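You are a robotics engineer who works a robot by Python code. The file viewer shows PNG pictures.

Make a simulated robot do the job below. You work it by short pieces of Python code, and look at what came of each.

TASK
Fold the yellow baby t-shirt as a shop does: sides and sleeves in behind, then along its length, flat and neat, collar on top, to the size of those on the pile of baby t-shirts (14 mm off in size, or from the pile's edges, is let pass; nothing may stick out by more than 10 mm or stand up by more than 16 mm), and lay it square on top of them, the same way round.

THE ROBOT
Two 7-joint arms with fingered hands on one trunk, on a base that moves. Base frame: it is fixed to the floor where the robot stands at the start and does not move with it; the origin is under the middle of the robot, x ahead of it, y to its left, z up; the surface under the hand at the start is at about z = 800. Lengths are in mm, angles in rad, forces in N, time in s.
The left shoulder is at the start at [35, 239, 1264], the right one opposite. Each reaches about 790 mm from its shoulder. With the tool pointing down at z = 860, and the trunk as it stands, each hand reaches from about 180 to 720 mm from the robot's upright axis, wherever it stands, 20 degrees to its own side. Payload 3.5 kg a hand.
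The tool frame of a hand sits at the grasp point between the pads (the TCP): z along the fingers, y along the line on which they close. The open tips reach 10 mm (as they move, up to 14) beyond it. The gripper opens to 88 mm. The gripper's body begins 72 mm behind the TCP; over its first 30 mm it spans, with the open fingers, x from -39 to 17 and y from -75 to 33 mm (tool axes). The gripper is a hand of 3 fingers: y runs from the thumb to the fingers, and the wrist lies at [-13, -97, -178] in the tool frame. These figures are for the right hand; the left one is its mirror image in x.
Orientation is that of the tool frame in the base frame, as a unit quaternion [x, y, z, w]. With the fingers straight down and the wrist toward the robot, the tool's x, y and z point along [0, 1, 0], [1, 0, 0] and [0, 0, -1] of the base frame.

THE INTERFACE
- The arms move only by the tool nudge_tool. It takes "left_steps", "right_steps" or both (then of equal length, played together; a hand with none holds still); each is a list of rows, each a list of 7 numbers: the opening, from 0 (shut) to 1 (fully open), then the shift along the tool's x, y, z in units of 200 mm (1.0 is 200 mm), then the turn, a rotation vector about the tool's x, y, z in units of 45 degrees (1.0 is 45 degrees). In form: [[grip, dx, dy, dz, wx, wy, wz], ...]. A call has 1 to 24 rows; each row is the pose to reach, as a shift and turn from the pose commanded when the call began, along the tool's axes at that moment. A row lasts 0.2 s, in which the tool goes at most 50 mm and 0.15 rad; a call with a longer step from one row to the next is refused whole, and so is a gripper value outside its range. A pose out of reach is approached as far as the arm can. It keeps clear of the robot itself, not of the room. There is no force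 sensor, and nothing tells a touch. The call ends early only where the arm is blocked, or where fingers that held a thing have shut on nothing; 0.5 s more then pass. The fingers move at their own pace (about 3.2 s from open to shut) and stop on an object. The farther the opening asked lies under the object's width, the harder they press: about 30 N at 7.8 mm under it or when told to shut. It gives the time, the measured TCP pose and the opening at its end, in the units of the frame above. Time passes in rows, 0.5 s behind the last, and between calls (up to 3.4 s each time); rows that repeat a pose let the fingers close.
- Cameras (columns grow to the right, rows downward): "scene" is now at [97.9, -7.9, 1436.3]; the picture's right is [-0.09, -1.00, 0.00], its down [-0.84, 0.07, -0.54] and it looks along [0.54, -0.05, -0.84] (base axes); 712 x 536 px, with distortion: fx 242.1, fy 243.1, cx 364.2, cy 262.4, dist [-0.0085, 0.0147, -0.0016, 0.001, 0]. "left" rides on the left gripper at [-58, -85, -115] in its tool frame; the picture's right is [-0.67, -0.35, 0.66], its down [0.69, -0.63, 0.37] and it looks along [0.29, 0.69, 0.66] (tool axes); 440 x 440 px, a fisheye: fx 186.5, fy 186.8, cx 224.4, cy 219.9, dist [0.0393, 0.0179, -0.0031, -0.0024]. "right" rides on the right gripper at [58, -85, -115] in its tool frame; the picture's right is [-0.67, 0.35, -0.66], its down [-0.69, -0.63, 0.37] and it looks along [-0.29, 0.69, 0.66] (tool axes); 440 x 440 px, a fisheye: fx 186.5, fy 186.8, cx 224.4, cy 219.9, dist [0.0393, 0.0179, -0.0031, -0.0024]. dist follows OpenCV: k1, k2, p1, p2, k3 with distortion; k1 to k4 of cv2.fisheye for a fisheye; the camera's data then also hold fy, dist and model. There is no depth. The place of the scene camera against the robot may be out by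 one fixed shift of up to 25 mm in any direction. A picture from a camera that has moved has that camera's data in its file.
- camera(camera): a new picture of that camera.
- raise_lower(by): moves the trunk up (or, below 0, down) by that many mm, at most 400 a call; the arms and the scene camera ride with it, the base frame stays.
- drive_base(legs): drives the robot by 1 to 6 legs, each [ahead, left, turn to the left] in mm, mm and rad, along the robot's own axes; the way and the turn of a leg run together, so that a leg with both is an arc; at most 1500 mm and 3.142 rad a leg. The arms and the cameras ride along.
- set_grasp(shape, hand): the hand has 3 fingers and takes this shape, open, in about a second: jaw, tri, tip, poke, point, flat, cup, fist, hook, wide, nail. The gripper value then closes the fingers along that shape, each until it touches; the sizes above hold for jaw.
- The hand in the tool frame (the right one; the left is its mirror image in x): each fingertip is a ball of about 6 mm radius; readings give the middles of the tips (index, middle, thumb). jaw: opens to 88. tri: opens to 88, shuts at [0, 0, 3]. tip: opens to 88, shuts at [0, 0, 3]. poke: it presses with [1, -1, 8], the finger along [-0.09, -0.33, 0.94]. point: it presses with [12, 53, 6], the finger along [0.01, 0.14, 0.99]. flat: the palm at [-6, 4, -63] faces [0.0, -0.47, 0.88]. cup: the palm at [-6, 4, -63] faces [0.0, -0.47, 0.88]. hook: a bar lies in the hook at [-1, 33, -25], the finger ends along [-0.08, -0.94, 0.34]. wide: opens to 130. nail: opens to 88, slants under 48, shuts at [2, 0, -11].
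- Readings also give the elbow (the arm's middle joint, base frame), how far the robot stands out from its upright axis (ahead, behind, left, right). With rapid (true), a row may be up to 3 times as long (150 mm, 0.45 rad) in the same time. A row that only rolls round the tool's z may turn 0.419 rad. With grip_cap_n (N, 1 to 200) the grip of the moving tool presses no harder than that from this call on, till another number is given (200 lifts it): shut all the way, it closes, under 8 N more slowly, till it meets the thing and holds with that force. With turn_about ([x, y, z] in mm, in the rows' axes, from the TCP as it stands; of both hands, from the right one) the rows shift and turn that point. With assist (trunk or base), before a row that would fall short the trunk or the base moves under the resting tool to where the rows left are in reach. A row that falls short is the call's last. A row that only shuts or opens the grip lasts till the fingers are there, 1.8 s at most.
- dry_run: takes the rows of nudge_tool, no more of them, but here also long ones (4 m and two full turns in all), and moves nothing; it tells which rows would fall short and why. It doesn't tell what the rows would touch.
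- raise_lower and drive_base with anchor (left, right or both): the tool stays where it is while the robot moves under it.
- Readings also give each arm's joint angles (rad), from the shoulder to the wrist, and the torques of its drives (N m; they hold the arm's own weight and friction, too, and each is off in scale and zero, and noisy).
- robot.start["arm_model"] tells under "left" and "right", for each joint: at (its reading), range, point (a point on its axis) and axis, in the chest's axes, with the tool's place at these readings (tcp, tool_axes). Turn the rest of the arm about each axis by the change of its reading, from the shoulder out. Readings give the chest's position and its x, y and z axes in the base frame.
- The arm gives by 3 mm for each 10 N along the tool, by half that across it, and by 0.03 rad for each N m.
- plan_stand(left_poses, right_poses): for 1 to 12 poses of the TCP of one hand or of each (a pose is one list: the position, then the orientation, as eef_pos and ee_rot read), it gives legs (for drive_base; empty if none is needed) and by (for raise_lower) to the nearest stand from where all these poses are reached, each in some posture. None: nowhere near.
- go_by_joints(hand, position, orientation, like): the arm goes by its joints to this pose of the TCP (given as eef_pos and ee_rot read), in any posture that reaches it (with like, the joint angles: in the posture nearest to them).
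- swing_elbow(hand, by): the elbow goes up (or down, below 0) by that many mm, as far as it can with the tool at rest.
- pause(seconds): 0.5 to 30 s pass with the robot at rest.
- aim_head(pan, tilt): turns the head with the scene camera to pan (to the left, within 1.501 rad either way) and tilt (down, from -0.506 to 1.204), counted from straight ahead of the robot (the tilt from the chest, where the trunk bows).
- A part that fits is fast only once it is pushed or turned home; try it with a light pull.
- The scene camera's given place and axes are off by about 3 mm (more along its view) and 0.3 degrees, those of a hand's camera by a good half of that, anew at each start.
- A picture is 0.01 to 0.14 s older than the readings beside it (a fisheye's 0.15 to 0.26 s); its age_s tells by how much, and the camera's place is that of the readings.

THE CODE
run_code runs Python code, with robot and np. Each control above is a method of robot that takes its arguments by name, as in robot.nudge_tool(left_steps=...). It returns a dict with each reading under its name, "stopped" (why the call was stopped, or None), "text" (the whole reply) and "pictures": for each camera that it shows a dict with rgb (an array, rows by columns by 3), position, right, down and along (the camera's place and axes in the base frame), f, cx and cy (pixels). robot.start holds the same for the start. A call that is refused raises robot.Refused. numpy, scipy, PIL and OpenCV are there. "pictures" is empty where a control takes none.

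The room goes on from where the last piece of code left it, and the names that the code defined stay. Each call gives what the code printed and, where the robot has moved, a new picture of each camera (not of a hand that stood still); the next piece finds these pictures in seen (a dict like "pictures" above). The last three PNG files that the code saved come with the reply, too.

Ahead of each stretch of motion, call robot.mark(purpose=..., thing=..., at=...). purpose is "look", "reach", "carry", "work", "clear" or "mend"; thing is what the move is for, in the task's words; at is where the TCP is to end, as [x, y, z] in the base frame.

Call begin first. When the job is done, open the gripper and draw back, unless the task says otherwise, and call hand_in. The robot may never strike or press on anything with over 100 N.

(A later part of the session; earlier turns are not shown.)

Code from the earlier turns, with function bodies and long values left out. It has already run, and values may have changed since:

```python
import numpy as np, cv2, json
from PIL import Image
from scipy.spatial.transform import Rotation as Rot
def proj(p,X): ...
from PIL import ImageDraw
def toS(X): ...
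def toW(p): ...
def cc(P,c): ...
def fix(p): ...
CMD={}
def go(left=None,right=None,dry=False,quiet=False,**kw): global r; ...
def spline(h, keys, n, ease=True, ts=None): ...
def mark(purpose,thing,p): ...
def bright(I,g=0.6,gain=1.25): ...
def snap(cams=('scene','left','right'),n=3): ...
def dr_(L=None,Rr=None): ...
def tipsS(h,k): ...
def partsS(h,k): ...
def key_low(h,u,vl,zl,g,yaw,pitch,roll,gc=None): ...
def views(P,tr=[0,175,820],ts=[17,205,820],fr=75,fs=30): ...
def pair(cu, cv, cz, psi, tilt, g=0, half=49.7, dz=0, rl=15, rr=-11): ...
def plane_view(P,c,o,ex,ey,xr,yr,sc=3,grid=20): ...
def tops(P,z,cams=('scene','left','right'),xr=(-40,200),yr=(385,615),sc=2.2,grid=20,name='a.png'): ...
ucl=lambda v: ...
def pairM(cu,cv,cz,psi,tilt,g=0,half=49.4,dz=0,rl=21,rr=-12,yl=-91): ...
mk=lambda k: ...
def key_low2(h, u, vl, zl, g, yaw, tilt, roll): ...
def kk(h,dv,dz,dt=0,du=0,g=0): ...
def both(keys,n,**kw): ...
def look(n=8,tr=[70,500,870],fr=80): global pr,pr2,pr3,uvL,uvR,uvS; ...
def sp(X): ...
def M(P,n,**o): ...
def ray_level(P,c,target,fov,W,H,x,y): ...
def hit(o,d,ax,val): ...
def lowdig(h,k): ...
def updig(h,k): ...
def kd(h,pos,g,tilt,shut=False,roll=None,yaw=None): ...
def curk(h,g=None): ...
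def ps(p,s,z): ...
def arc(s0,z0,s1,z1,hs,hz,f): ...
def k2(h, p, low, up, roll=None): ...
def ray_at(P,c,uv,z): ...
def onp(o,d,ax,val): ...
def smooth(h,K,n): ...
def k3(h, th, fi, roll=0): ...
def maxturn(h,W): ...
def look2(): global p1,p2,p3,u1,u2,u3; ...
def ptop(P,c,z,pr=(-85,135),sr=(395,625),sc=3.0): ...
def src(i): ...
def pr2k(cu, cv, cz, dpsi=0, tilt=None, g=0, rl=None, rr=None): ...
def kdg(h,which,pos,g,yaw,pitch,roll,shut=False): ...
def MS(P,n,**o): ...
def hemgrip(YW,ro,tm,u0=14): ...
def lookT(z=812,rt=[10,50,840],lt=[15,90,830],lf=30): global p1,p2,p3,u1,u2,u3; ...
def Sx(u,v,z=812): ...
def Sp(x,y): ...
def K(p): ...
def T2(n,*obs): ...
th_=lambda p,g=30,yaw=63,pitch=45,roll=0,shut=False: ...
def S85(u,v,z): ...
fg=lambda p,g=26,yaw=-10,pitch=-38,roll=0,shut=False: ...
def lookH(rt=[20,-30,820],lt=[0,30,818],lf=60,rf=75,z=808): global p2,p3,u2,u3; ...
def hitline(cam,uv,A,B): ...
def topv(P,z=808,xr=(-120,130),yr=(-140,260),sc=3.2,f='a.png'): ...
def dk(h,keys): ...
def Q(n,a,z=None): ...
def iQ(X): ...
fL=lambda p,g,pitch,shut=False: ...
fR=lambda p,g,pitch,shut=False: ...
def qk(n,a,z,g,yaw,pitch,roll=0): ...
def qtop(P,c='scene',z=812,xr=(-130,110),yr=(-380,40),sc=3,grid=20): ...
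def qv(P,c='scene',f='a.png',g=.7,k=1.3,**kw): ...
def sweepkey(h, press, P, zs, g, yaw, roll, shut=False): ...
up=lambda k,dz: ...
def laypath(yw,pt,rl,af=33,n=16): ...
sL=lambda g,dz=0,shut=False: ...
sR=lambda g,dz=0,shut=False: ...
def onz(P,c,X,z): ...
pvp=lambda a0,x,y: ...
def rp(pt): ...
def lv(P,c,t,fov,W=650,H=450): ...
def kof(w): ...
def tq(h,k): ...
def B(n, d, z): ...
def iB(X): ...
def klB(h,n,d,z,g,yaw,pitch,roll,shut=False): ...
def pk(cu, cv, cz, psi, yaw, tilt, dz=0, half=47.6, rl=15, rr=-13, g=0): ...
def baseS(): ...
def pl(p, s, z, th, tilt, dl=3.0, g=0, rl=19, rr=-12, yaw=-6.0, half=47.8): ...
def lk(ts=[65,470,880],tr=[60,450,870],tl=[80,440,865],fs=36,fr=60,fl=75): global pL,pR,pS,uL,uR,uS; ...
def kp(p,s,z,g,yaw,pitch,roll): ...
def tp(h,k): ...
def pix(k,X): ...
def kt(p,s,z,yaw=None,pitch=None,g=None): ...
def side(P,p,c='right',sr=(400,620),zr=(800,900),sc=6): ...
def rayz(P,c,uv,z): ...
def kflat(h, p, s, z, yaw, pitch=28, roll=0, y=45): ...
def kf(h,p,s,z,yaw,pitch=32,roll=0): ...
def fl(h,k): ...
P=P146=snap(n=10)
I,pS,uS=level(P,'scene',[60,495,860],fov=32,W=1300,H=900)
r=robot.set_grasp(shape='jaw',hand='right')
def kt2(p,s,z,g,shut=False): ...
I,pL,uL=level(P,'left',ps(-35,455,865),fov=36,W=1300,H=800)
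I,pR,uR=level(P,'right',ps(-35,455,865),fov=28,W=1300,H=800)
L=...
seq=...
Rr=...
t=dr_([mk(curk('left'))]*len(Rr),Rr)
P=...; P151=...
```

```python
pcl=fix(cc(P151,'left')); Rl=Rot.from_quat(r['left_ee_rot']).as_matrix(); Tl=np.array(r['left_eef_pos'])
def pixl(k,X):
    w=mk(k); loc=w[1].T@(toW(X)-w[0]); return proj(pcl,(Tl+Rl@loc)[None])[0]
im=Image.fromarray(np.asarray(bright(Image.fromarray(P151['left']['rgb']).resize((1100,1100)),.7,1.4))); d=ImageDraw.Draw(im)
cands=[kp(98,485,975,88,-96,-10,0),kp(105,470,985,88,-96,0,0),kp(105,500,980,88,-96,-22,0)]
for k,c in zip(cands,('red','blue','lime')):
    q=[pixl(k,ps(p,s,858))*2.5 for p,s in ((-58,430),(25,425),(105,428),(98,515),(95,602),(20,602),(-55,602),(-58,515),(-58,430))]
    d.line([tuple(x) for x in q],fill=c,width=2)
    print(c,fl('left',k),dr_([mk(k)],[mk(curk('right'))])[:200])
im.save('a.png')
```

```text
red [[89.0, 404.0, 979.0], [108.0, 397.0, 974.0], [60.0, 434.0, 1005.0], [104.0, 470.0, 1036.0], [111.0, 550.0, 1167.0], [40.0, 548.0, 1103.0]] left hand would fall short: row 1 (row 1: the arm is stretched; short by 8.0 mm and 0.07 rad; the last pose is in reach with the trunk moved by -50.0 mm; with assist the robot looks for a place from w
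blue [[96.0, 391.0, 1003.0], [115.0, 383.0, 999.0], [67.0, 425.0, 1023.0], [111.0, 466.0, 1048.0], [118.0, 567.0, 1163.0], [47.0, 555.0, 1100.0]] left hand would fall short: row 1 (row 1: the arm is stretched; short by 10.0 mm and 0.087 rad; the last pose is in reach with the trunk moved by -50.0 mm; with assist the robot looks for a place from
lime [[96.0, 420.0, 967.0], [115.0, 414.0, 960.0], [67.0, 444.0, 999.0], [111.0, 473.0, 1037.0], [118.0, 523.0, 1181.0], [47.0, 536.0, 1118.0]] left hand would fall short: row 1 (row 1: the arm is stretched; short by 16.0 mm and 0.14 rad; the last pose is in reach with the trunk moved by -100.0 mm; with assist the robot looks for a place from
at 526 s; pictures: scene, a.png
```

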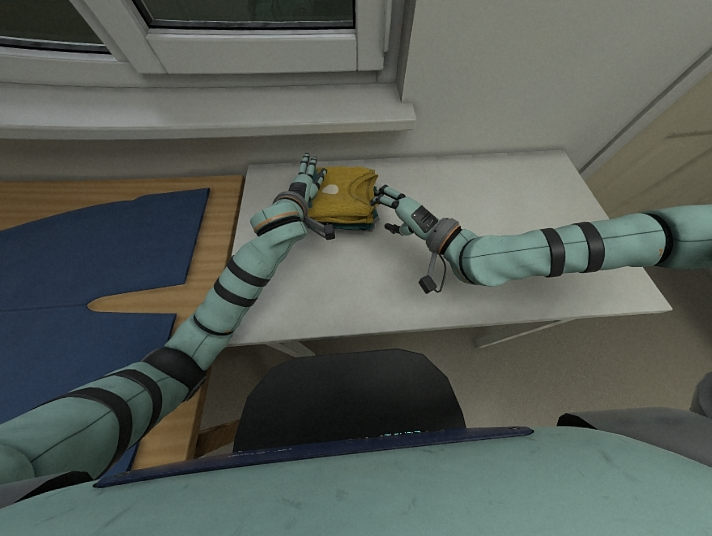

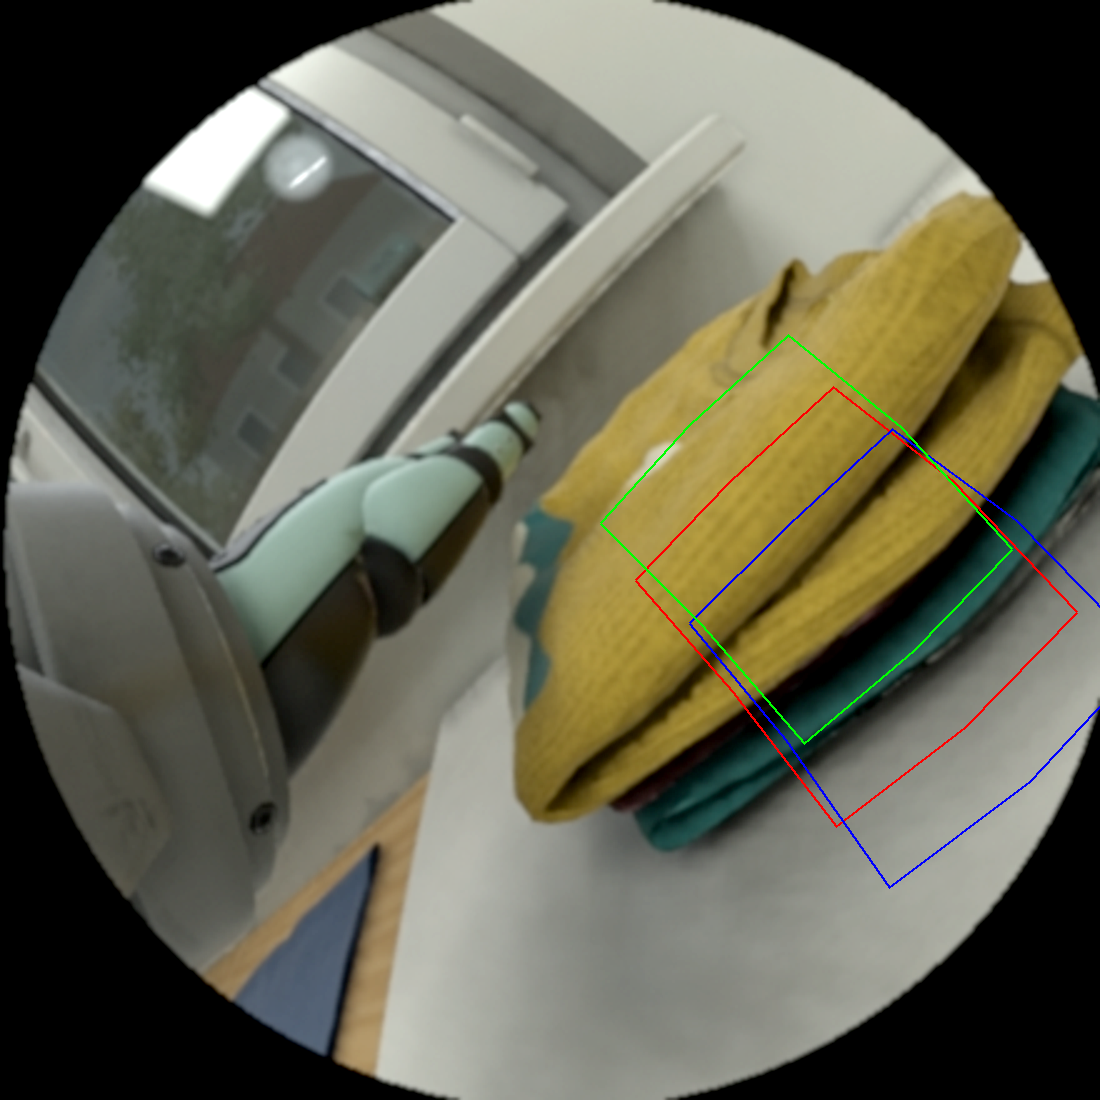

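```python
import inspect
print(CMD)
print(curk('left'), curk('right'))
```

```text
{'left': [array([542.8, 359.7, 848.8]), array([[-0.3,  0.9,  0.5],
       [ 1. ,  0.2,  0.1],
       [ 0. ,  0.5, -0.9]]), np.float64(88.0)], 'right': [array([495.2, 179.7, 907.6]), array([[-0.9,  0.3,  0.4],
       [ 0.5,  0.6,  0.7],
       [ 0. ,  0.7, -0.7]]), 45]}
[np.float64(74.35730177897098), np.float64(574.4848116140647), np.float64(848.8416548938811), np.float64(88.0), np.float64(-6.000000000000003), np.float64(28.0), np.float64(7.951386703658792e-16)] [np.float64(-34.33481654676229), np.float64(423.3042436765953), np.float64(907.5955988674802), np.float64(45.0), np.float64(40.99999999999999), np.float64(48.00000000000001), np.float64(0.0)]
at 526 s; pictures: none, as the robot has not moved
```

```python
P152=lk()
for k in [kp(85,485,975,88,-96,-10,0),kp(85,485,975,88,-96,-5,7),kp(80,485,975,88,-90,-5,7),kp(75,485,975,88,-80,0,7),kp(70,490,975,88,-70,0,10)]:
    for n in (14,):
        L=spline('left',[k],n)
        print(k, round(maxturn('left',L),3), dr_(L,[ (CMD['right'][0],CMD['right'][1],45)]*n)[:200])
        print(fl('left',k))
```

```text
(np.float64(136.8825194550679), np.float64(472.98327229156104), np.float64(975.0), 88, -96, -10, 0) 0.163 every row is in reach
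[[76.0, 404.0, 979.0], [95.0, 397.0, 974.0], [47.0, 434.0, 1005.0], [91.0, 470.0, 1036.0], [98.0, 550.0, 1167.0], [27.0, 548.0, 1103.0]]
(np.float64(136.8825194550679), np.float64(472.98327229156104), np.float64(975.0), 88, -96, -5, 7) 0.158 every row is in reach
[[74.0, 405.0, 984.0], [93.0, 397.0, 982.0], [42.0, 437.0, 1004.0], [83.0, 476.0, 1038.0], [76.0, 566.0, 1161.0], [13.0, 560.0, 1089.0]]
(np.float64(131.9117646352063), np.float64(473.52326907009115), np.float64(975.0), 88, -90, -5, 7) 0.149 every row is in reach
[[77.0, 404.0, 984.0], [97.0, 398.0, 982.0], [43.0, 433.0, 1004.0], [79.0, 475.0, 1038.0], [62.0, 565.0, 1161.0], [1.0, 552.0, 1089.0]]
(np.float64(126.94100981534473), np.float64(474.06326584862126), np.float64(975.0), 88, -80, 0, 7) 0.13 every row is in reach
[[86.0, 406.0, 991.0], [107.0, 404.0, 990.0], [46.0, 430.0, 1008.0], [74.0, 481.0, 1038.0], [40.0, 576.0, 1153.0], [-18.0, 547.0, 1082.0]]
(np.float64(122.51025177401328), np.float64(479.5740174470129), np.float64(975.0), 88, -70, 0, 10) 0.114 every row is in reach
[[94.0, 414.0, 991.0], [115.0, 415.0, 990.0], [50.0, 430.0, 1006.0], [67.0, 484.0, 1038.0], [11.0, 569.0, 1153.0], [-37.0, 532.0, 1078.0]]
at 526 s; pictures: scene, a.png, b.png, c.png
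```

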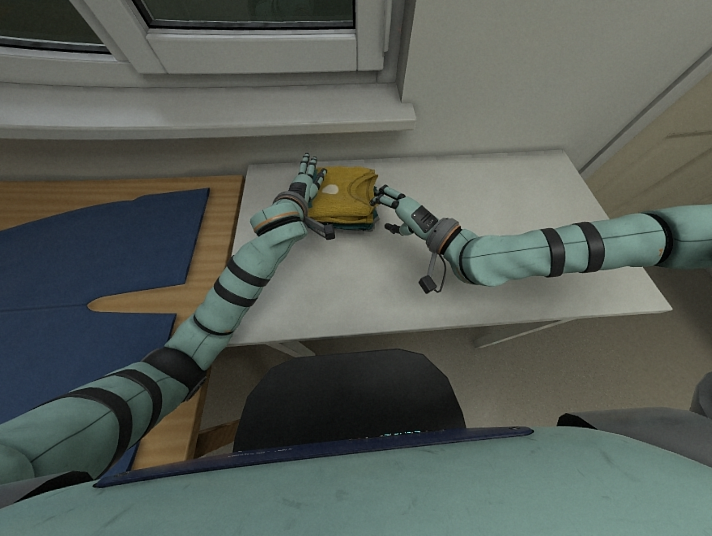

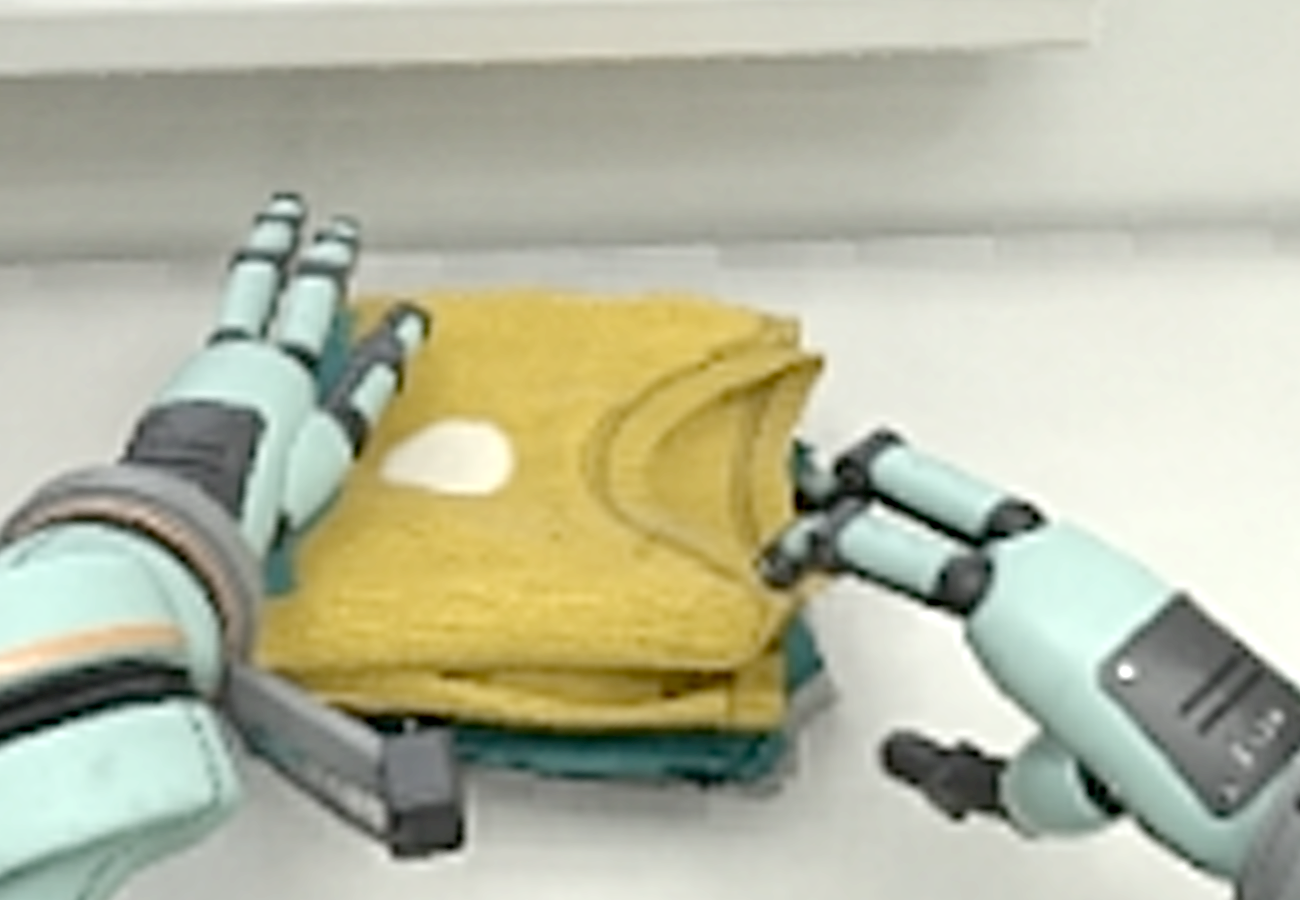

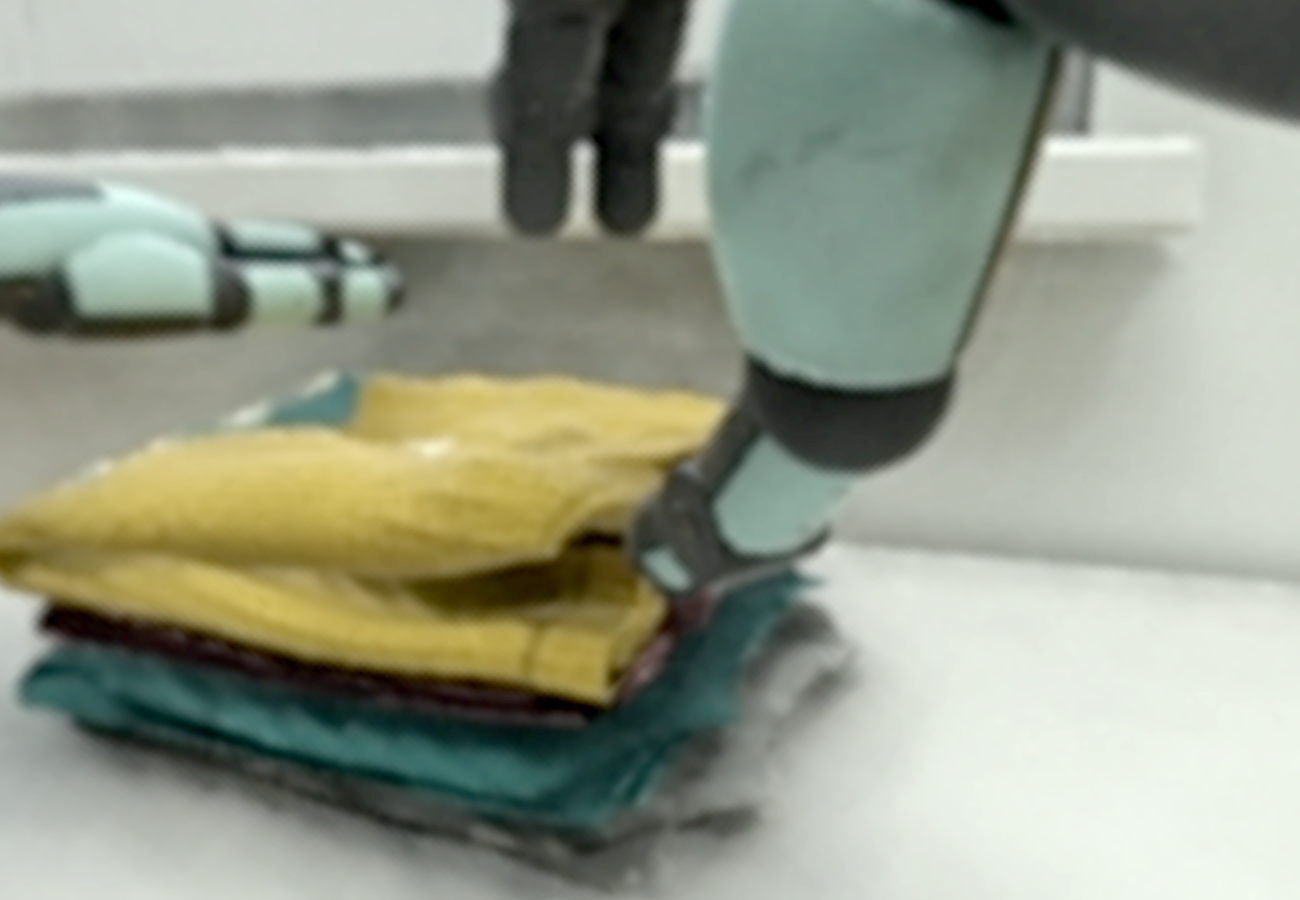

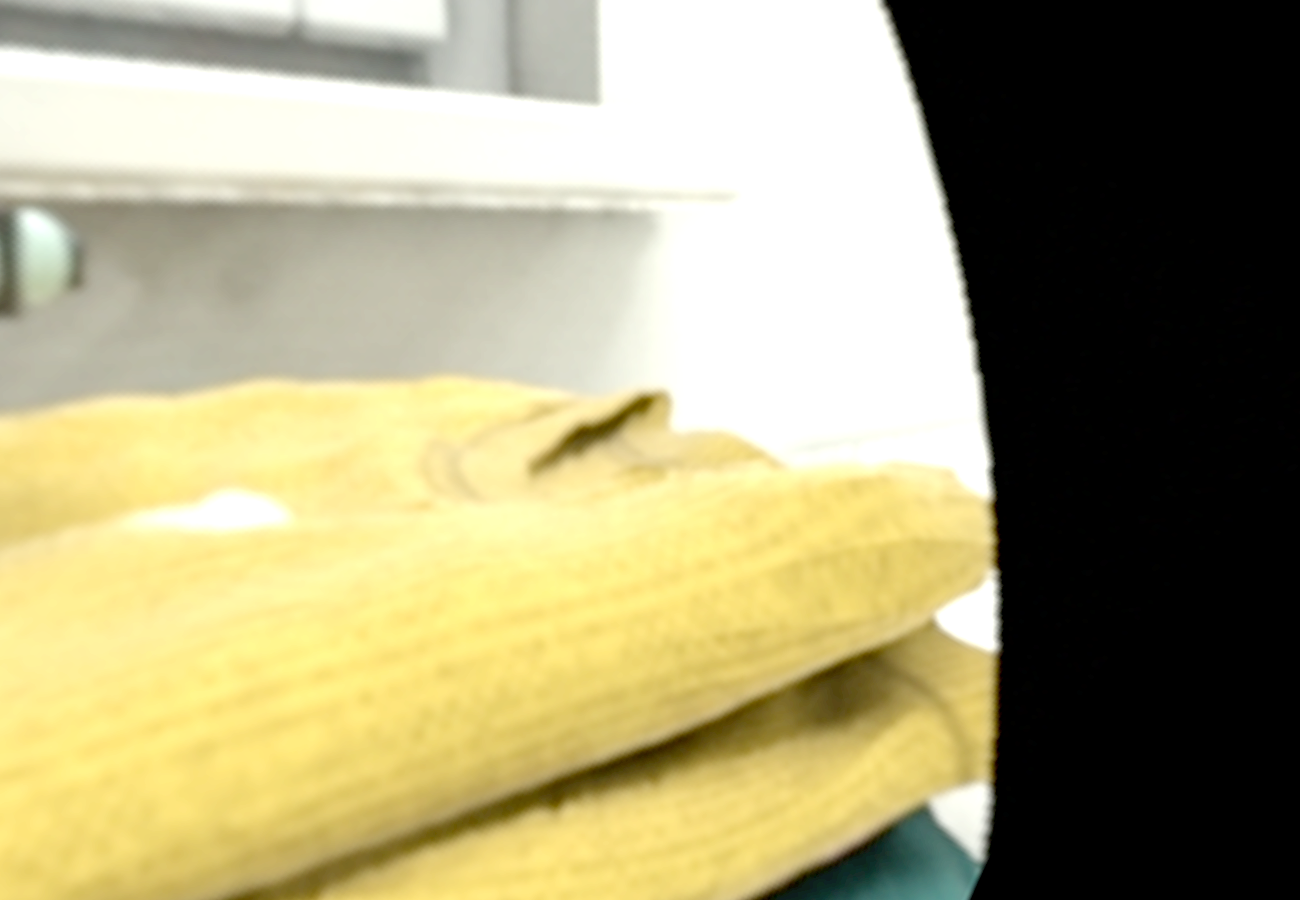

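```python
kL=kp(85,485,975,88,-96,-10,0)
k0=curk('left')
mid=kp(48,545,925,88,-45,10,0)
L=spline('left',[mid,kL],18)
print(round(maxturn('left',L),3), dr_(L,[(CMD['right'][0],CMD['right'][1],45)]*18)[:200])
for w in L[::2]+[L[-1]]:
    print(fl('left',kof(w)))
```

```text
0.128 every row is in reach
[[76.0, 566.0, 906.0], [85.0, 585.0, 906.0], [35.0, 539.0, 908.0], [-11.0, 584.0, 912.0], [-153.0, 596.0, 968.0], [-116.0, 524.0, 918.0]]
[[83.0, 555.0, 917.0], [95.0, 572.0, 917.0], [40.0, 532.0, 922.0], [-1.0, 582.0, 928.0], [-137.0, 608.0, 992.0], [-111.0, 533.0, 939.0]]
[[92.0, 537.0, 931.0], [105.0, 552.0, 931.0], [46.0, 520.0, 939.0], [14.0, 576.0, 949.0], [-112.0, 622.0, 1023.0], [-102.0, 545.0, 968.0]]
[[98.0, 513.0, 946.0], [115.0, 526.0, 944.0], [51.0, 506.0, 957.0], [31.0, 566.0, 971.0], [-77.0, 632.0, 1057.0], [-86.0, 557.0, 999.0]]
[[100.0, 486.0, 958.0], [119.0, 495.0, 956.0], [54.0, 489.0, 973.0], [49.0, 551.0, 991.0], [-35.0, 634.0, 1089.0], [-65.0, 566.0, 1028.0]]
[[98.0, 459.0, 967.0], [118.0, 464.0, 964.0], [54.0, 471.0, 986.0], [66.0, 531.0, 1008.0], [9.0, 623.0, 1116.0], [-40.0, 569.0, 1054.0]]
[[92.0, 436.0, 974.0], [112.0, 436.0, 970.0], [52.0, 456.0, 995.0], [78.0, 510.0, 1021.0], [47.0, 603.0, 1139.0], [-15.0, 566.0, 1076.0]]
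[[84.0, 418.0, 977.0], [104.0, 415.0, 972.0], [50.0, 444.0, 1001.0], [86.0, 490.0, 1030.0], [75.0, 578.0, 1155.0], [7.0, 559.0, 1091.0]]
[[78.0, 407.0, 978.0], [97.0, 401.0, 974.0], [48.0, 436.0, 1004.0], [90.0, 475.0, 1035.0], [93.0, 557.0, 1164.0], [22.0, 552.0, 1100.0]]
[[76.0, 404.0, 979.0], [95.0, 397.0, 974.0], [47.0, 434.0, 1005.0], [91.0, 470.0, 1036.0], [98.0, 550.0, 1167.0], [27.0, 548.0, 1103.0]]
at 526 s; pictures: scene
```

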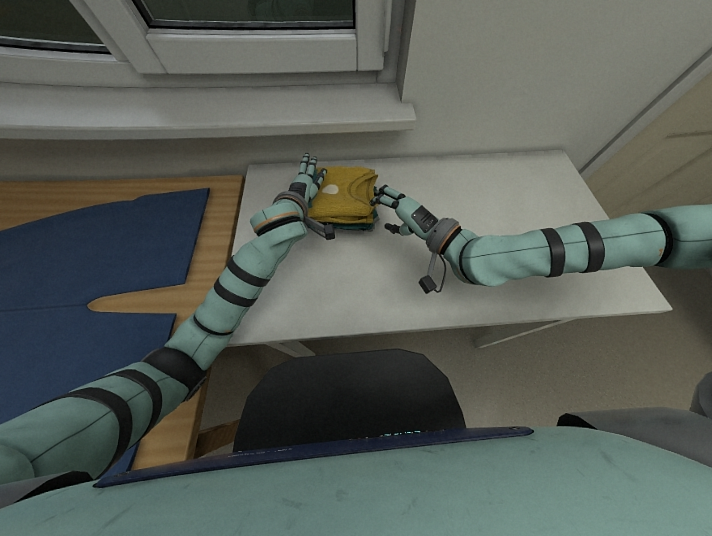

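```python
mid=kp(40,545,927,88,-45,10,0)
L=spline('left',[mid,kL],17)
print(round(maxturn('left',L),3), dr_(L,[(CMD['right'][0],CMD['right'][1],45)]*17)[:200])
assert maxturn('left',L)<0.149
mark('look','yellow t-shirt on the pile',kL[:3])
go(left=L)
P153=snap(n=8)
Image.fromarray(ptop(P153,'left',872,sc=4)).save('a.png')
Image.fromarray(ptop(P153,'left',850,sc=4)).save('b.png')
Image.fromarray(ptop(P153,'scene',860,sc=4)).save('c.png')
```

```text
0.135 every row is in reach
["left joints allow a turn about the tool's z of: [0.0, 0.0]"]
t 530.5 stopped None chest z 1148.7
left S [138.  471.5 974.9] cmd [136.9 473.  975. ] ypr [-96.   -9.9   0. ] open 80.5 q [1.73, 0.06, -0.56, 0.21, 1.86, -1.8, -0.68]
    tips [[120.5, 390.7, 982.1], [137.3, 379.6, 976.1], [98.3, 422.0, 1006.8]] tool [[-8.9, 79.7, -21.3], [9.0, 89.9, -17.0], [-34.2, 47.1, -40.7]] tq [15.3, 5.49, 2.97, 4.4, 0.4, 0.19, -0.01]
right S [-35.3 421.9 908.1] cmd [-34.3 423.3 907.6] ypr [41.1 48.   0.1] open 44.2 q [1.01, 1.18, -1.54, 2.28, 1.98, 0.9, -1.34]
    tips [[-23.6, 439.0, 926.2], [-13.7, 428.9, 927.2], [-48.5, 410.0, 885.6]] tool [[5.2, 26.9, 2.8], [-8.9, 28.2, 2.8], [-0.3, -28.6, 1.9]] tq [8.55, 5.04, 3.55, 2.18, -0.29, 0.07, -0.03]
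at 531 s; pictures: scene, left, a.png, b.png, c.png
```

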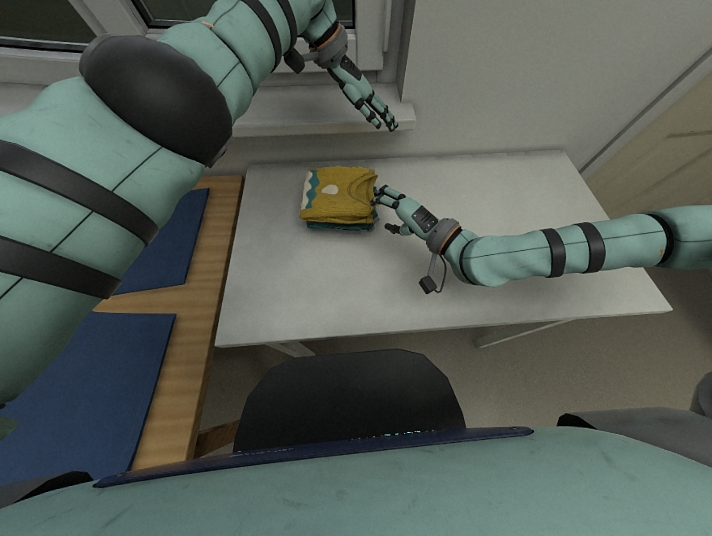

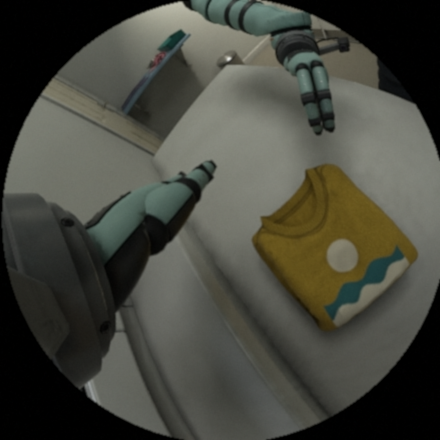

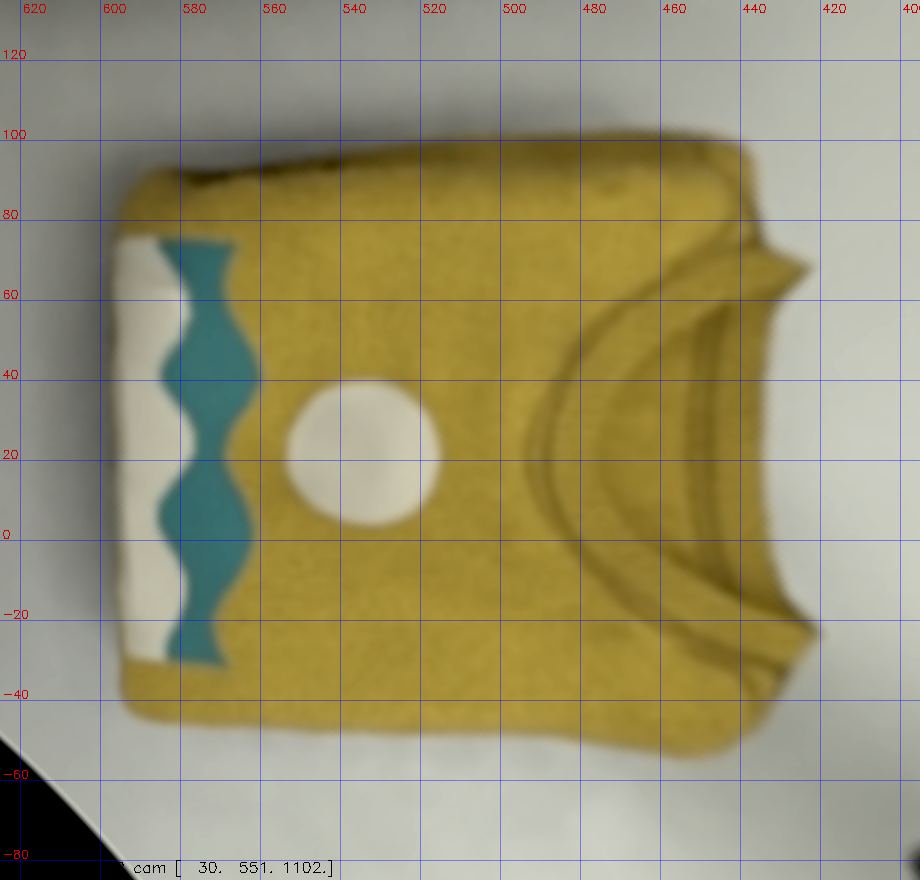

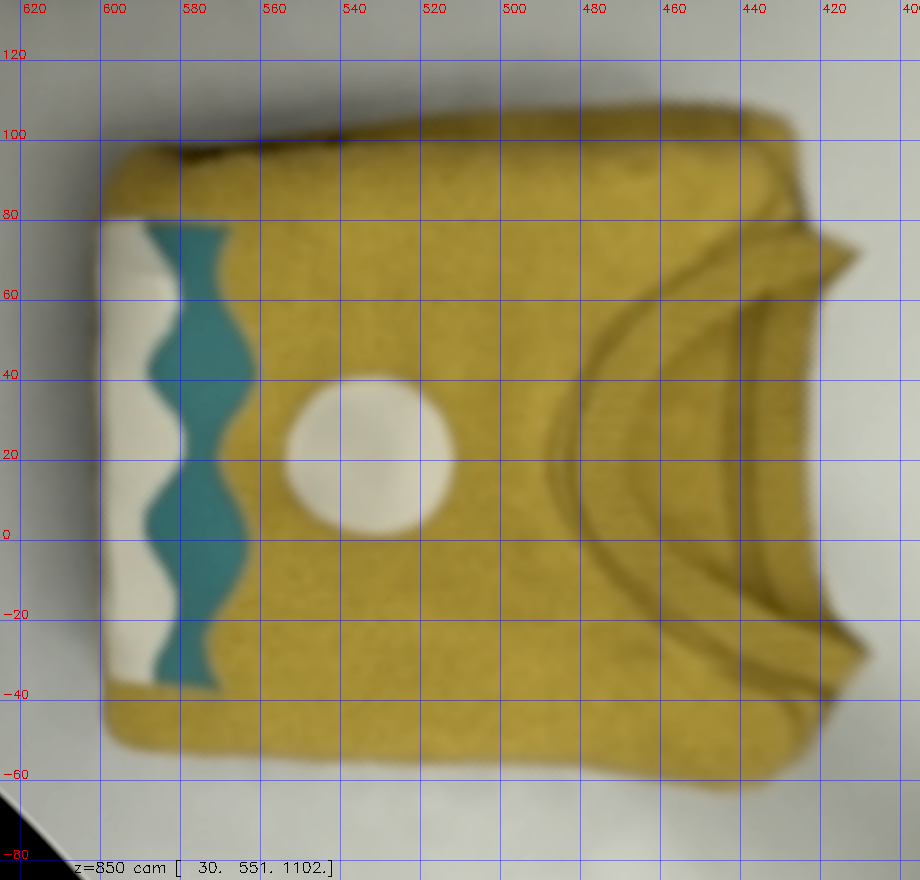

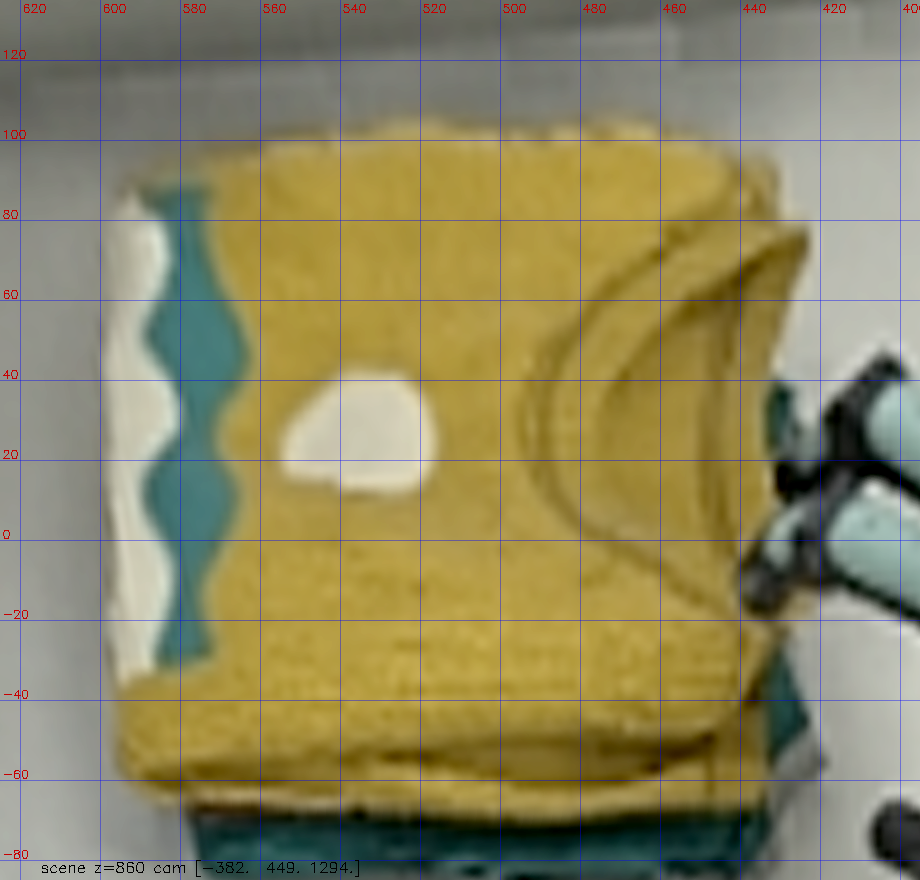

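```python
# sill front edge: project candidate lines into both pictures
def overlay(P,c,lines,sc=2.5):
    p=fix(cc(P,c)); im=np.asarray(bright(Image.fromarray(p['rgb']),.7,1.35).resize((int(p['rgb'].shape[1]*sc),int(p['rgb'].shape[0]*sc)),Image.BICUBIC)).copy()
    for pts,col in lines:
        uv=proj(p,np.array([toW(x) for x in pts]))
        for x,y in uv: cv2.circle(im,(int((x+.5)*sc),int((y+.5)*sc)),1,col,-1)
    return im
ln=[([(194,v,950) for v in range(300,700,12)],(255,0,0)),([(194,v,915) for v in range(300,700,12)],(0,0,255)),([(240,v,800) for v in range(300,700,12)],(0,160,0))]
Image.fromarray(overlay(P153,'left',ln)).save('a.png')
Image.fromarray(overlay(P153,'scene',ln,4)[200:1000,700:1900]).save('b.png')
```

```text
at 531 s; pictures: a.png, b.png
```

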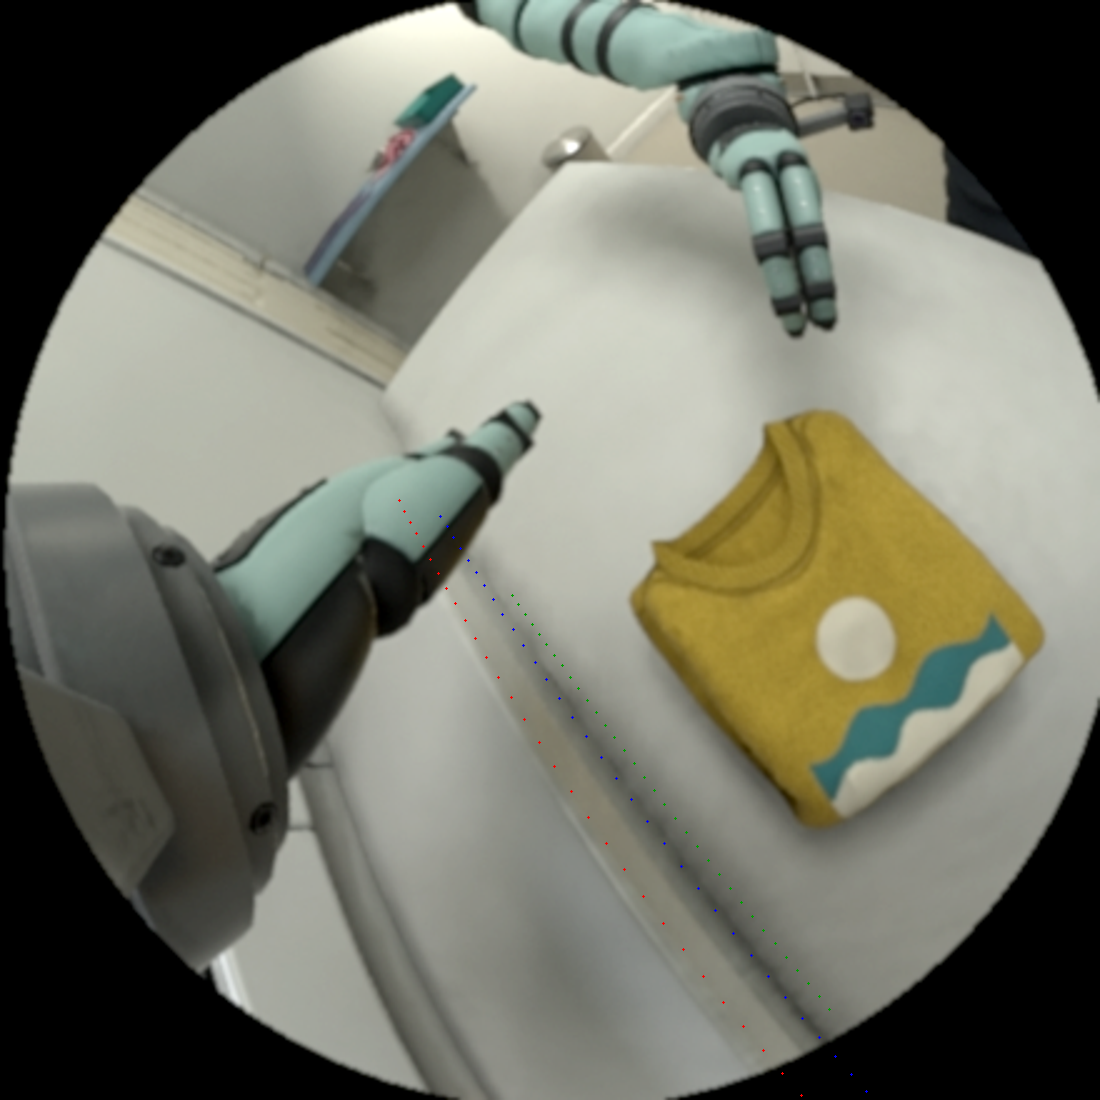

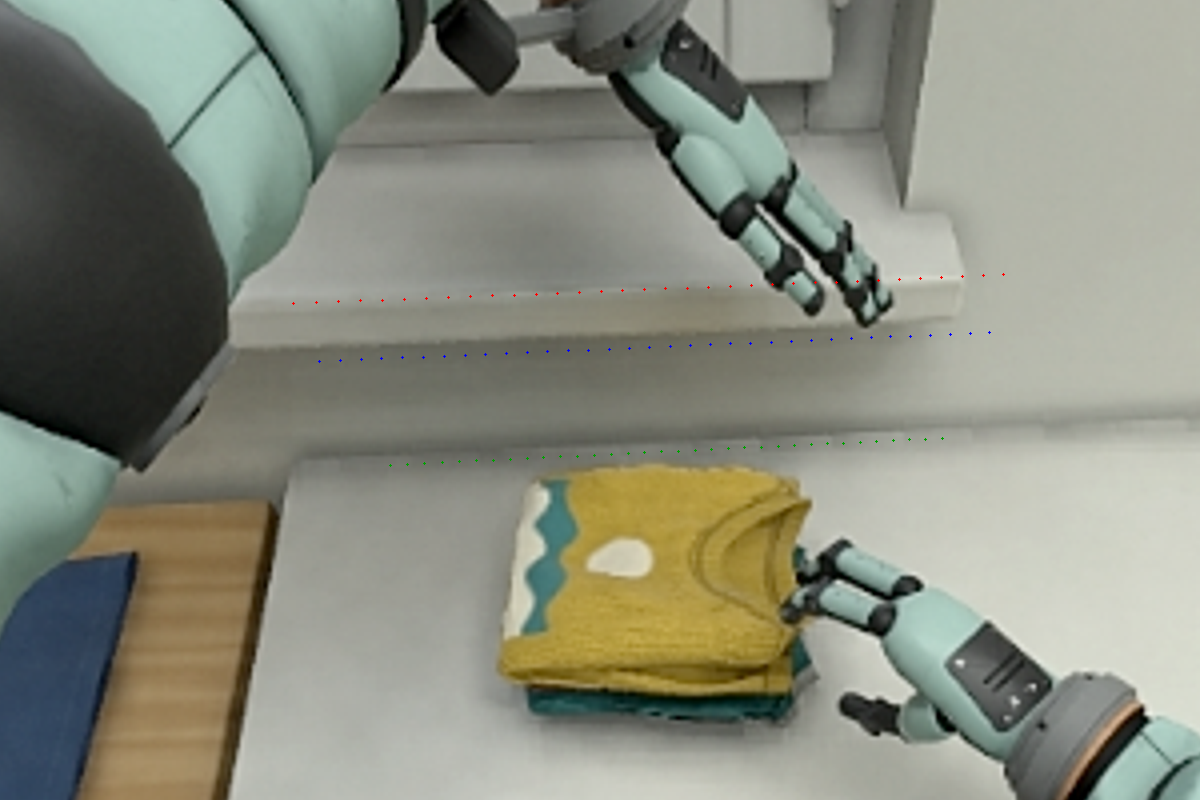

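```python
holdL=lambda n:[(CMD['left'][0],CMD['left'][1],88)]*n
holdR=lambda n:[(CMD['right'][0],CMD['right'][1],CMD['right'][2])]*n
for kl in [kp(85,615,985,88,-96,-10,0),kp(75,615,985,88,-96,-10,0),kp(70,620,985,88,-90,-5,0),kp(70,620,985,88,-85,0,0),kp(60,620,985,88,-85,0,0),kp(60,620,960,88,-85,0,0),kp(60,620,985,88,-75,0,0)]:
    L=spline('left',[kl],12)
    print(sp(np.array(kl[:3])),kl[4:], round(maxturn('left',L),3), dr_(L,holdR(12))[:260])
    print('    ',fl('left',kl))
```

```text
[ 85. 615. 985.] (-96, -10, 0) 0.0 every row is in reach
     [[76.0, 534.0, 989.0], [95.0, 527.0, 984.0], [47.0, 564.0, 1015.0], [91.0, 600.0, 1046.0], [98.0, 680.0, 1177.0], [27.0, 678.0, 1113.0]]
[ 75. 615. 985.] (-96, -10, 0) 0.0 every row is in reach
     [[66.0, 534.0, 989.0], [85.0, 527.0, 984.0], [37.0, 564.0, 1015.0], [81.0, 600.0, 1046.0], [88.0, 680.0, 1177.0], [17.0, 678.0, 1113.0]]
[ 70. 620. 985.] (-90, -5, 0) 0.015 every row is in reach
     [[69.0, 539.0, 996.0], [89.0, 534.0, 991.0], [37.0, 568.0, 1019.0], [77.0, 611.0, 1047.0], [74.0, 702.0, 1171.0], [4.0, 688.0, 1107.0]]
[ 70. 620. 985.] (-85, 0, 0) 0.029 every row is in reach
     [[76.0, 541.0, 1003.0], [96.0, 537.0, 999.0], [41.0, 569.0, 1023.0], [77.0, 617.0, 1048.0], [64.0, 718.0, 1163.0], [-3.0, 692.0, 1100.0]]
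[ 60. 620. 985.] (-85, 0, 0) 0.029 every row is in reach
     [[66.0, 541.0, 1003.0], [86.0, 537.0, 999.0], [31.0, 569.0, 1023.0], [67.0, 617.0, 1048.0], [54.0, 718.0, 1163.0], [-13.0, 692.0, 1100.0]]
[ 60. 620. 960.] (-85, 0, 0) 0.029 every row is in reach
     [[66.0, 541.0, 978.0], [86.0, 537.0, 974.0], [31.0, 569.0, 998.0], [67.0, 617.0, 1023.0], [54.0, 718.0, 1138.0], [-13.0, 692.0, 1075.0]]
[ 60. 620. 985.] (-75, 0, 0) 0.045 every row is in reach
     [[80.0, 543.0, 1003.0], [100.0, 542.0, 999.0], [40.0, 564.0, 1023.0], [67.0, 618.0, 1048.0], [37.0, 715.0, 1163.0], [-25.0, 678.0, 1100.0]]
at 531 s; pictures: scene
```

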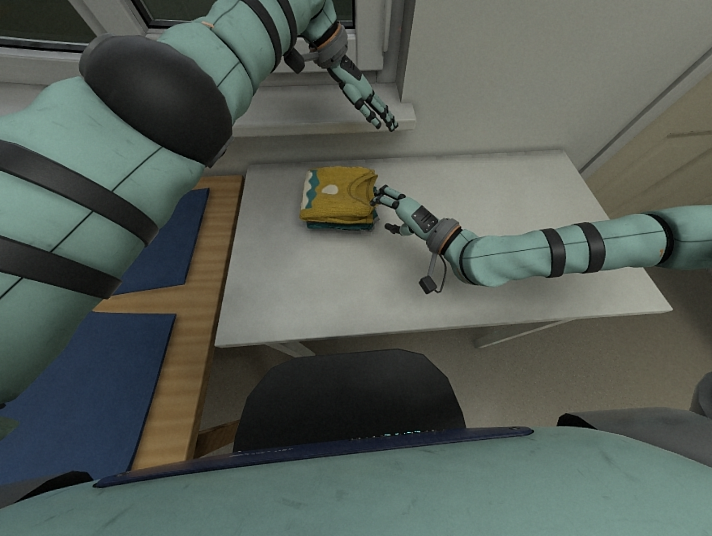

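```python
kl=kp(85,615,985,88,-96,-10,0)
def kfg(p,s,z,g,yaw,pitch,roll): return kdg('right','fing',ps(p,s,z),g,yaw,pitch,roll)
for yaw,roll in [(-4,15),(0,15),(5,15),(10,15),(0,5),(0,25)]:
    keys=[kfg(20,440,932,68,24,22,roll*.4),kfg(100,468,896,88,yaw+2,-7,roll),kfg(118,468,866,88,yaw,-10,roll),kfg(119,468,846,88,yaw,-10,roll)]
    R_=spline('right',keys,20,ts=[0,.36,.74,.89,1])
    L=spline('left',[kl],9); L=L+[L[-1]]*11
    print(yaw,roll,round(maxturn('right',R_),3),dr_(L,R_)[:260])
    print('   ',tp('right',keys[-1]),{a:sp(b).round().tolist() for a,b in partsS('right',keys[-1]).items()})
```

```text
-4 15 0.146 right hand would fall short: row 10, 11, 12, 13, 14, 15, 16, 17, 18, 19, 20 (row 10: joint 3, 5 at its end (1 is at the shoulder); short by 11.0 mm and 0.105 rad; the last pose is in reach with the trunk moved by -50.0 mm; with assist the robot looks for a pla
    [[119.0, 475.0, 847.0], [119.0, 461.0, 845.0], [20.0, 466.0, 865.0]] {'cam': [8.0, 491.0, 998.0], 'c1': [10.0, 463.0, 945.0], 'c2': [10.0, 408.0, 930.0], 'c3': [116.0, 466.0, 926.0], 'wrist': [7.0, 406.0, 1042.0]}
0 15 0.135 right hand would fall short: row 10, 11, 12, 13, 14, 15, 16, 17, 18, 19, 20 (row 10: joint 3, 5 at its end (1 is at the shoulder); short by 8.0 mm and 0.087 rad; the last pose is in reach with the trunk moved by -50.0 mm; with assist the robot looks for a plac
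    [[118.0, 475.0, 847.0], [120.0, 461.0, 845.0], [20.0, 459.0, 865.0]] {'cam': [7.0, 484.0, 998.0], 'c1': [11.0, 455.0, 945.0], 'c2': [14.0, 401.0, 930.0], 'c3': [116.0, 466.0, 926.0], 'wrist': [11.0, 398.0, 1042.0]}
5 15 0.124 right hand would fall short: row 10, 11, 12, 13, 14, 15, 16, 17 (row 10: joint 3, 5 at its end (1 is at the shoulder); short by 7.0 mm and 0.07 rad; the last pose is in reach with the trunk moved by -50.0 mm; with assist the robot looks for a place from which 
    [[118.0, 475.0, 847.0], [120.0, 461.0, 845.0], [22.0, 450.0, 865.0]] {'cam': [6.0, 473.0, 998.0], 'c1': [12.0, 446.0, 945.0], 'c2': [20.0, 392.0, 930.0], 'c3': [116.0, 466.0, 926.0], 'wrist': [18.0, 389.0, 1042.0]}
10 15 0.117 right hand would fall short: row 11, 12 (row 11: joint 3, 5 at its end (1 is at the shoulder); short by 15.0 mm and 0.122 rad; another posture of the arm reaches the last pose; with assist the robot looks for a place from which the rows are in reach)
    [[117.0, 475.0, 847.0], [121.0, 461.0, 845.0], [24.0, 442.0, 865.0]] {'cam': [6.0, 463.0, 998.0], 'c1': [14.0, 436.0, 945.0], 'c2': [27.0, 383.0, 930.0], 'c3': [116.0, 466.0, 926.0], 'wrist': [25.0, 381.0, 1042.0]}
0 5 0.133 right hand would fall short: row 9, 10, 11, 12, 13, 14, 15, 16, 17, 18, 19, 20 (row 9: joint 3, 5 at its end (1 is at the shoulder); short by 4.0 mm and 0.052 rad; the last pose is in reach with the trunk moved by -50.0 mm; with assist the robot looks for a pl
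    [[118.0, 475.0, 846.0], [120.0, 461.0, 846.0], [20.0, 459.0, 865.0]] {'cam': [3.0, 505.0, 991.0], 'c1': [8.0, 469.0, 944.0], 'c2': [14.0, 413.0, 939.0], 'c3': [115.0, 480.0, 925.0], 'wrist': [10.0, 430.0, 1049.0]}
0 25 0.142 every row is in reach
    [[119.0, 474.0, 849.0], [119.0, 462.0, 843.0], [21.0, 459.0, 866.0]] {'cam': [9.0, 461.0, 1000.0], 'c1': [11.0, 442.0, 943.0], 'c2': [13.0, 391.0, 920.0], 'c3': [118.0, 453.0, 924.0], 'wrist': [12.0, 370.0, 1029.0]}
at 531 s; pictures: scene
```

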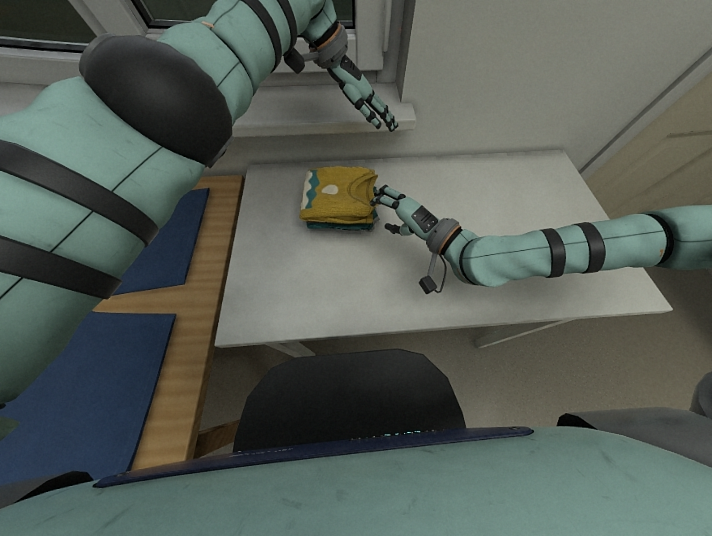

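```python
yaw,roll=0,27
keys=[kfg(18,440,936,68,24,22,12),kfg(100,472,898,88,yaw+2,-7,roll),kfg(118,474,868,88,yaw,-10,roll),kfg(119,474,847,88,yaw,-10,roll)]
R_=spline('right',keys,21,ts=[0,.38,.75,.89,1])
L=spline('left',[kl],8); L=L+[L[-1]]*13
print(round(maxturn('right',R_),3),dr_(L,R_)[:260])
for wl,wr in zip(L,R_):
    k=kof(wr); A=np.array(tp('right',k)+[sp(b).tolist() for b in partsS('right',k).values()]); B=np.array(fl('left',kof(wl)))
    d=np.linalg.norm(A[:,None]-B[None],axis=2); i,j=np.unravel_index(d.argmin(),d.shape)
    print(tp('right',k),'cam',A[3].round(),'min',d.min().round(),i,j)
```

```text
0.138 every row is in reach
[[-64.0, 437.0, 928.0], [-54.0, 427.0, 928.0], [-89.0, 403.0, 886.0]] cam [-215.  353.  927.] min 129.0 1 2
[[-58.0, 438.0, 930.0], [-49.0, 428.0, 930.0], [-86.0, 403.0, 888.0]] cam [-211.  355.  935.] min 127.0 1 2
[[-51.0, 439.0, 933.0], [-42.0, 428.0, 933.0], [-82.0, 402.0, 891.0]] cam [-205.  357.  944.] min 127.0 1 2
[[-42.0, 440.0, 935.0], [-33.0, 430.0, 935.0], [-77.0, 402.0, 894.0]] cam [-198.  361.  954.] min 126.0 1 0
[[-32.0, 441.0, 937.0], [-23.0, 431.0, 937.0], [-72.0, 401.0, 897.0]] cam [-188.  365.  966.] min 125.0 1 0
[[-21.0, 442.0, 938.0], [-12.0, 432.0, 938.0], [-66.0, 401.0, 900.0]] cam [-178.  370.  978.] min 127.0 1 0
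[[-8.0, 444.0, 939.0], [0.0, 433.0, 938.0], [-59.0, 402.0, 903.0]] cam [-166.  376.  990.] min 126.0 0 0
[[6.0, 445.0, 938.0], [14.0, 434.0, 936.0], [-52.0, 403.0, 906.0]] cam [-150.  383. 1002.] min 124.0 0 0
[[20.0, 446.0, 936.0], [28.0, 435.0, 934.0], [-45.0, 405.0, 908.0]] cam [-134.  390. 1013.] min 117.0 0 0
[[36.0, 451.0, 932.0], [43.0, 439.0, 929.0], [-38.0, 411.0, 910.0]] cam [-113.  402. 1025.] min 108.0 0 0
[[53.0, 458.0, 926.0], [58.0, 446.0, 922.0], [-30.0, 422.0, 913.0]] cam [ -90.  417. 1035.] min 99.0 0 1
[[69.0, 466.0, 919.0], [72.0, 454.0, 915.0], [-22.0, 435.0, 914.0]] cam [ -65.  432. 1043.] min 92.0 6 1
[[83.0, 473.0, 912.0], [85.0, 460.0, 906.0], [-13.0, 448.0, 915.0]] cam [ -43.  444. 1047.] min 81.0 6 1
[[94.0, 477.0, 904.0], [96.0, 464.0, 899.0], [-4.0, 456.0, 914.0]] cam [ -25.  452. 1048.] min 75.0 6 1
[[103.0, 479.0, 898.0], [104.0, 466.0, 892.0], [5.0, 460.0, 910.0]] cam [ -11.  456. 1045.] min 74.0 6 1
[[112.0, 480.0, 886.0], [112.0, 467.0, 881.0], [14.0, 463.0, 901.0]] cam [   1.  460. 1036.] min 76.0 6 1
[[117.0, 480.0, 875.0], [118.0, 468.0, 869.0], [19.0, 464.0, 891.0]] cam [   8.  462. 1026.] min 81.0 6 1
[[118.0, 480.0, 866.0], [119.0, 468.0, 861.0], [20.0, 465.0, 883.0]] cam [   9.  462. 1018.] min 86.0 6 1
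[[118.0, 480.0, 860.0], [119.0, 468.0, 854.0], [20.0, 465.0, 876.0]] cam [  10.  462. 1011.] min 89.0 6 1
[[119.0, 480.0, 854.0], [119.0, 468.0, 848.0], [21.0, 465.0, 871.0]] cam [  10.  462. 1006.] min 92.0 6 1
[[119.0, 480.0, 850.0], [119.0, 468.0, 844.0], [21.0, 464.0, 866.0]] cam [  10.  462. 1001.] min 95.0 6 1
at 531 s; pictures: scene
```

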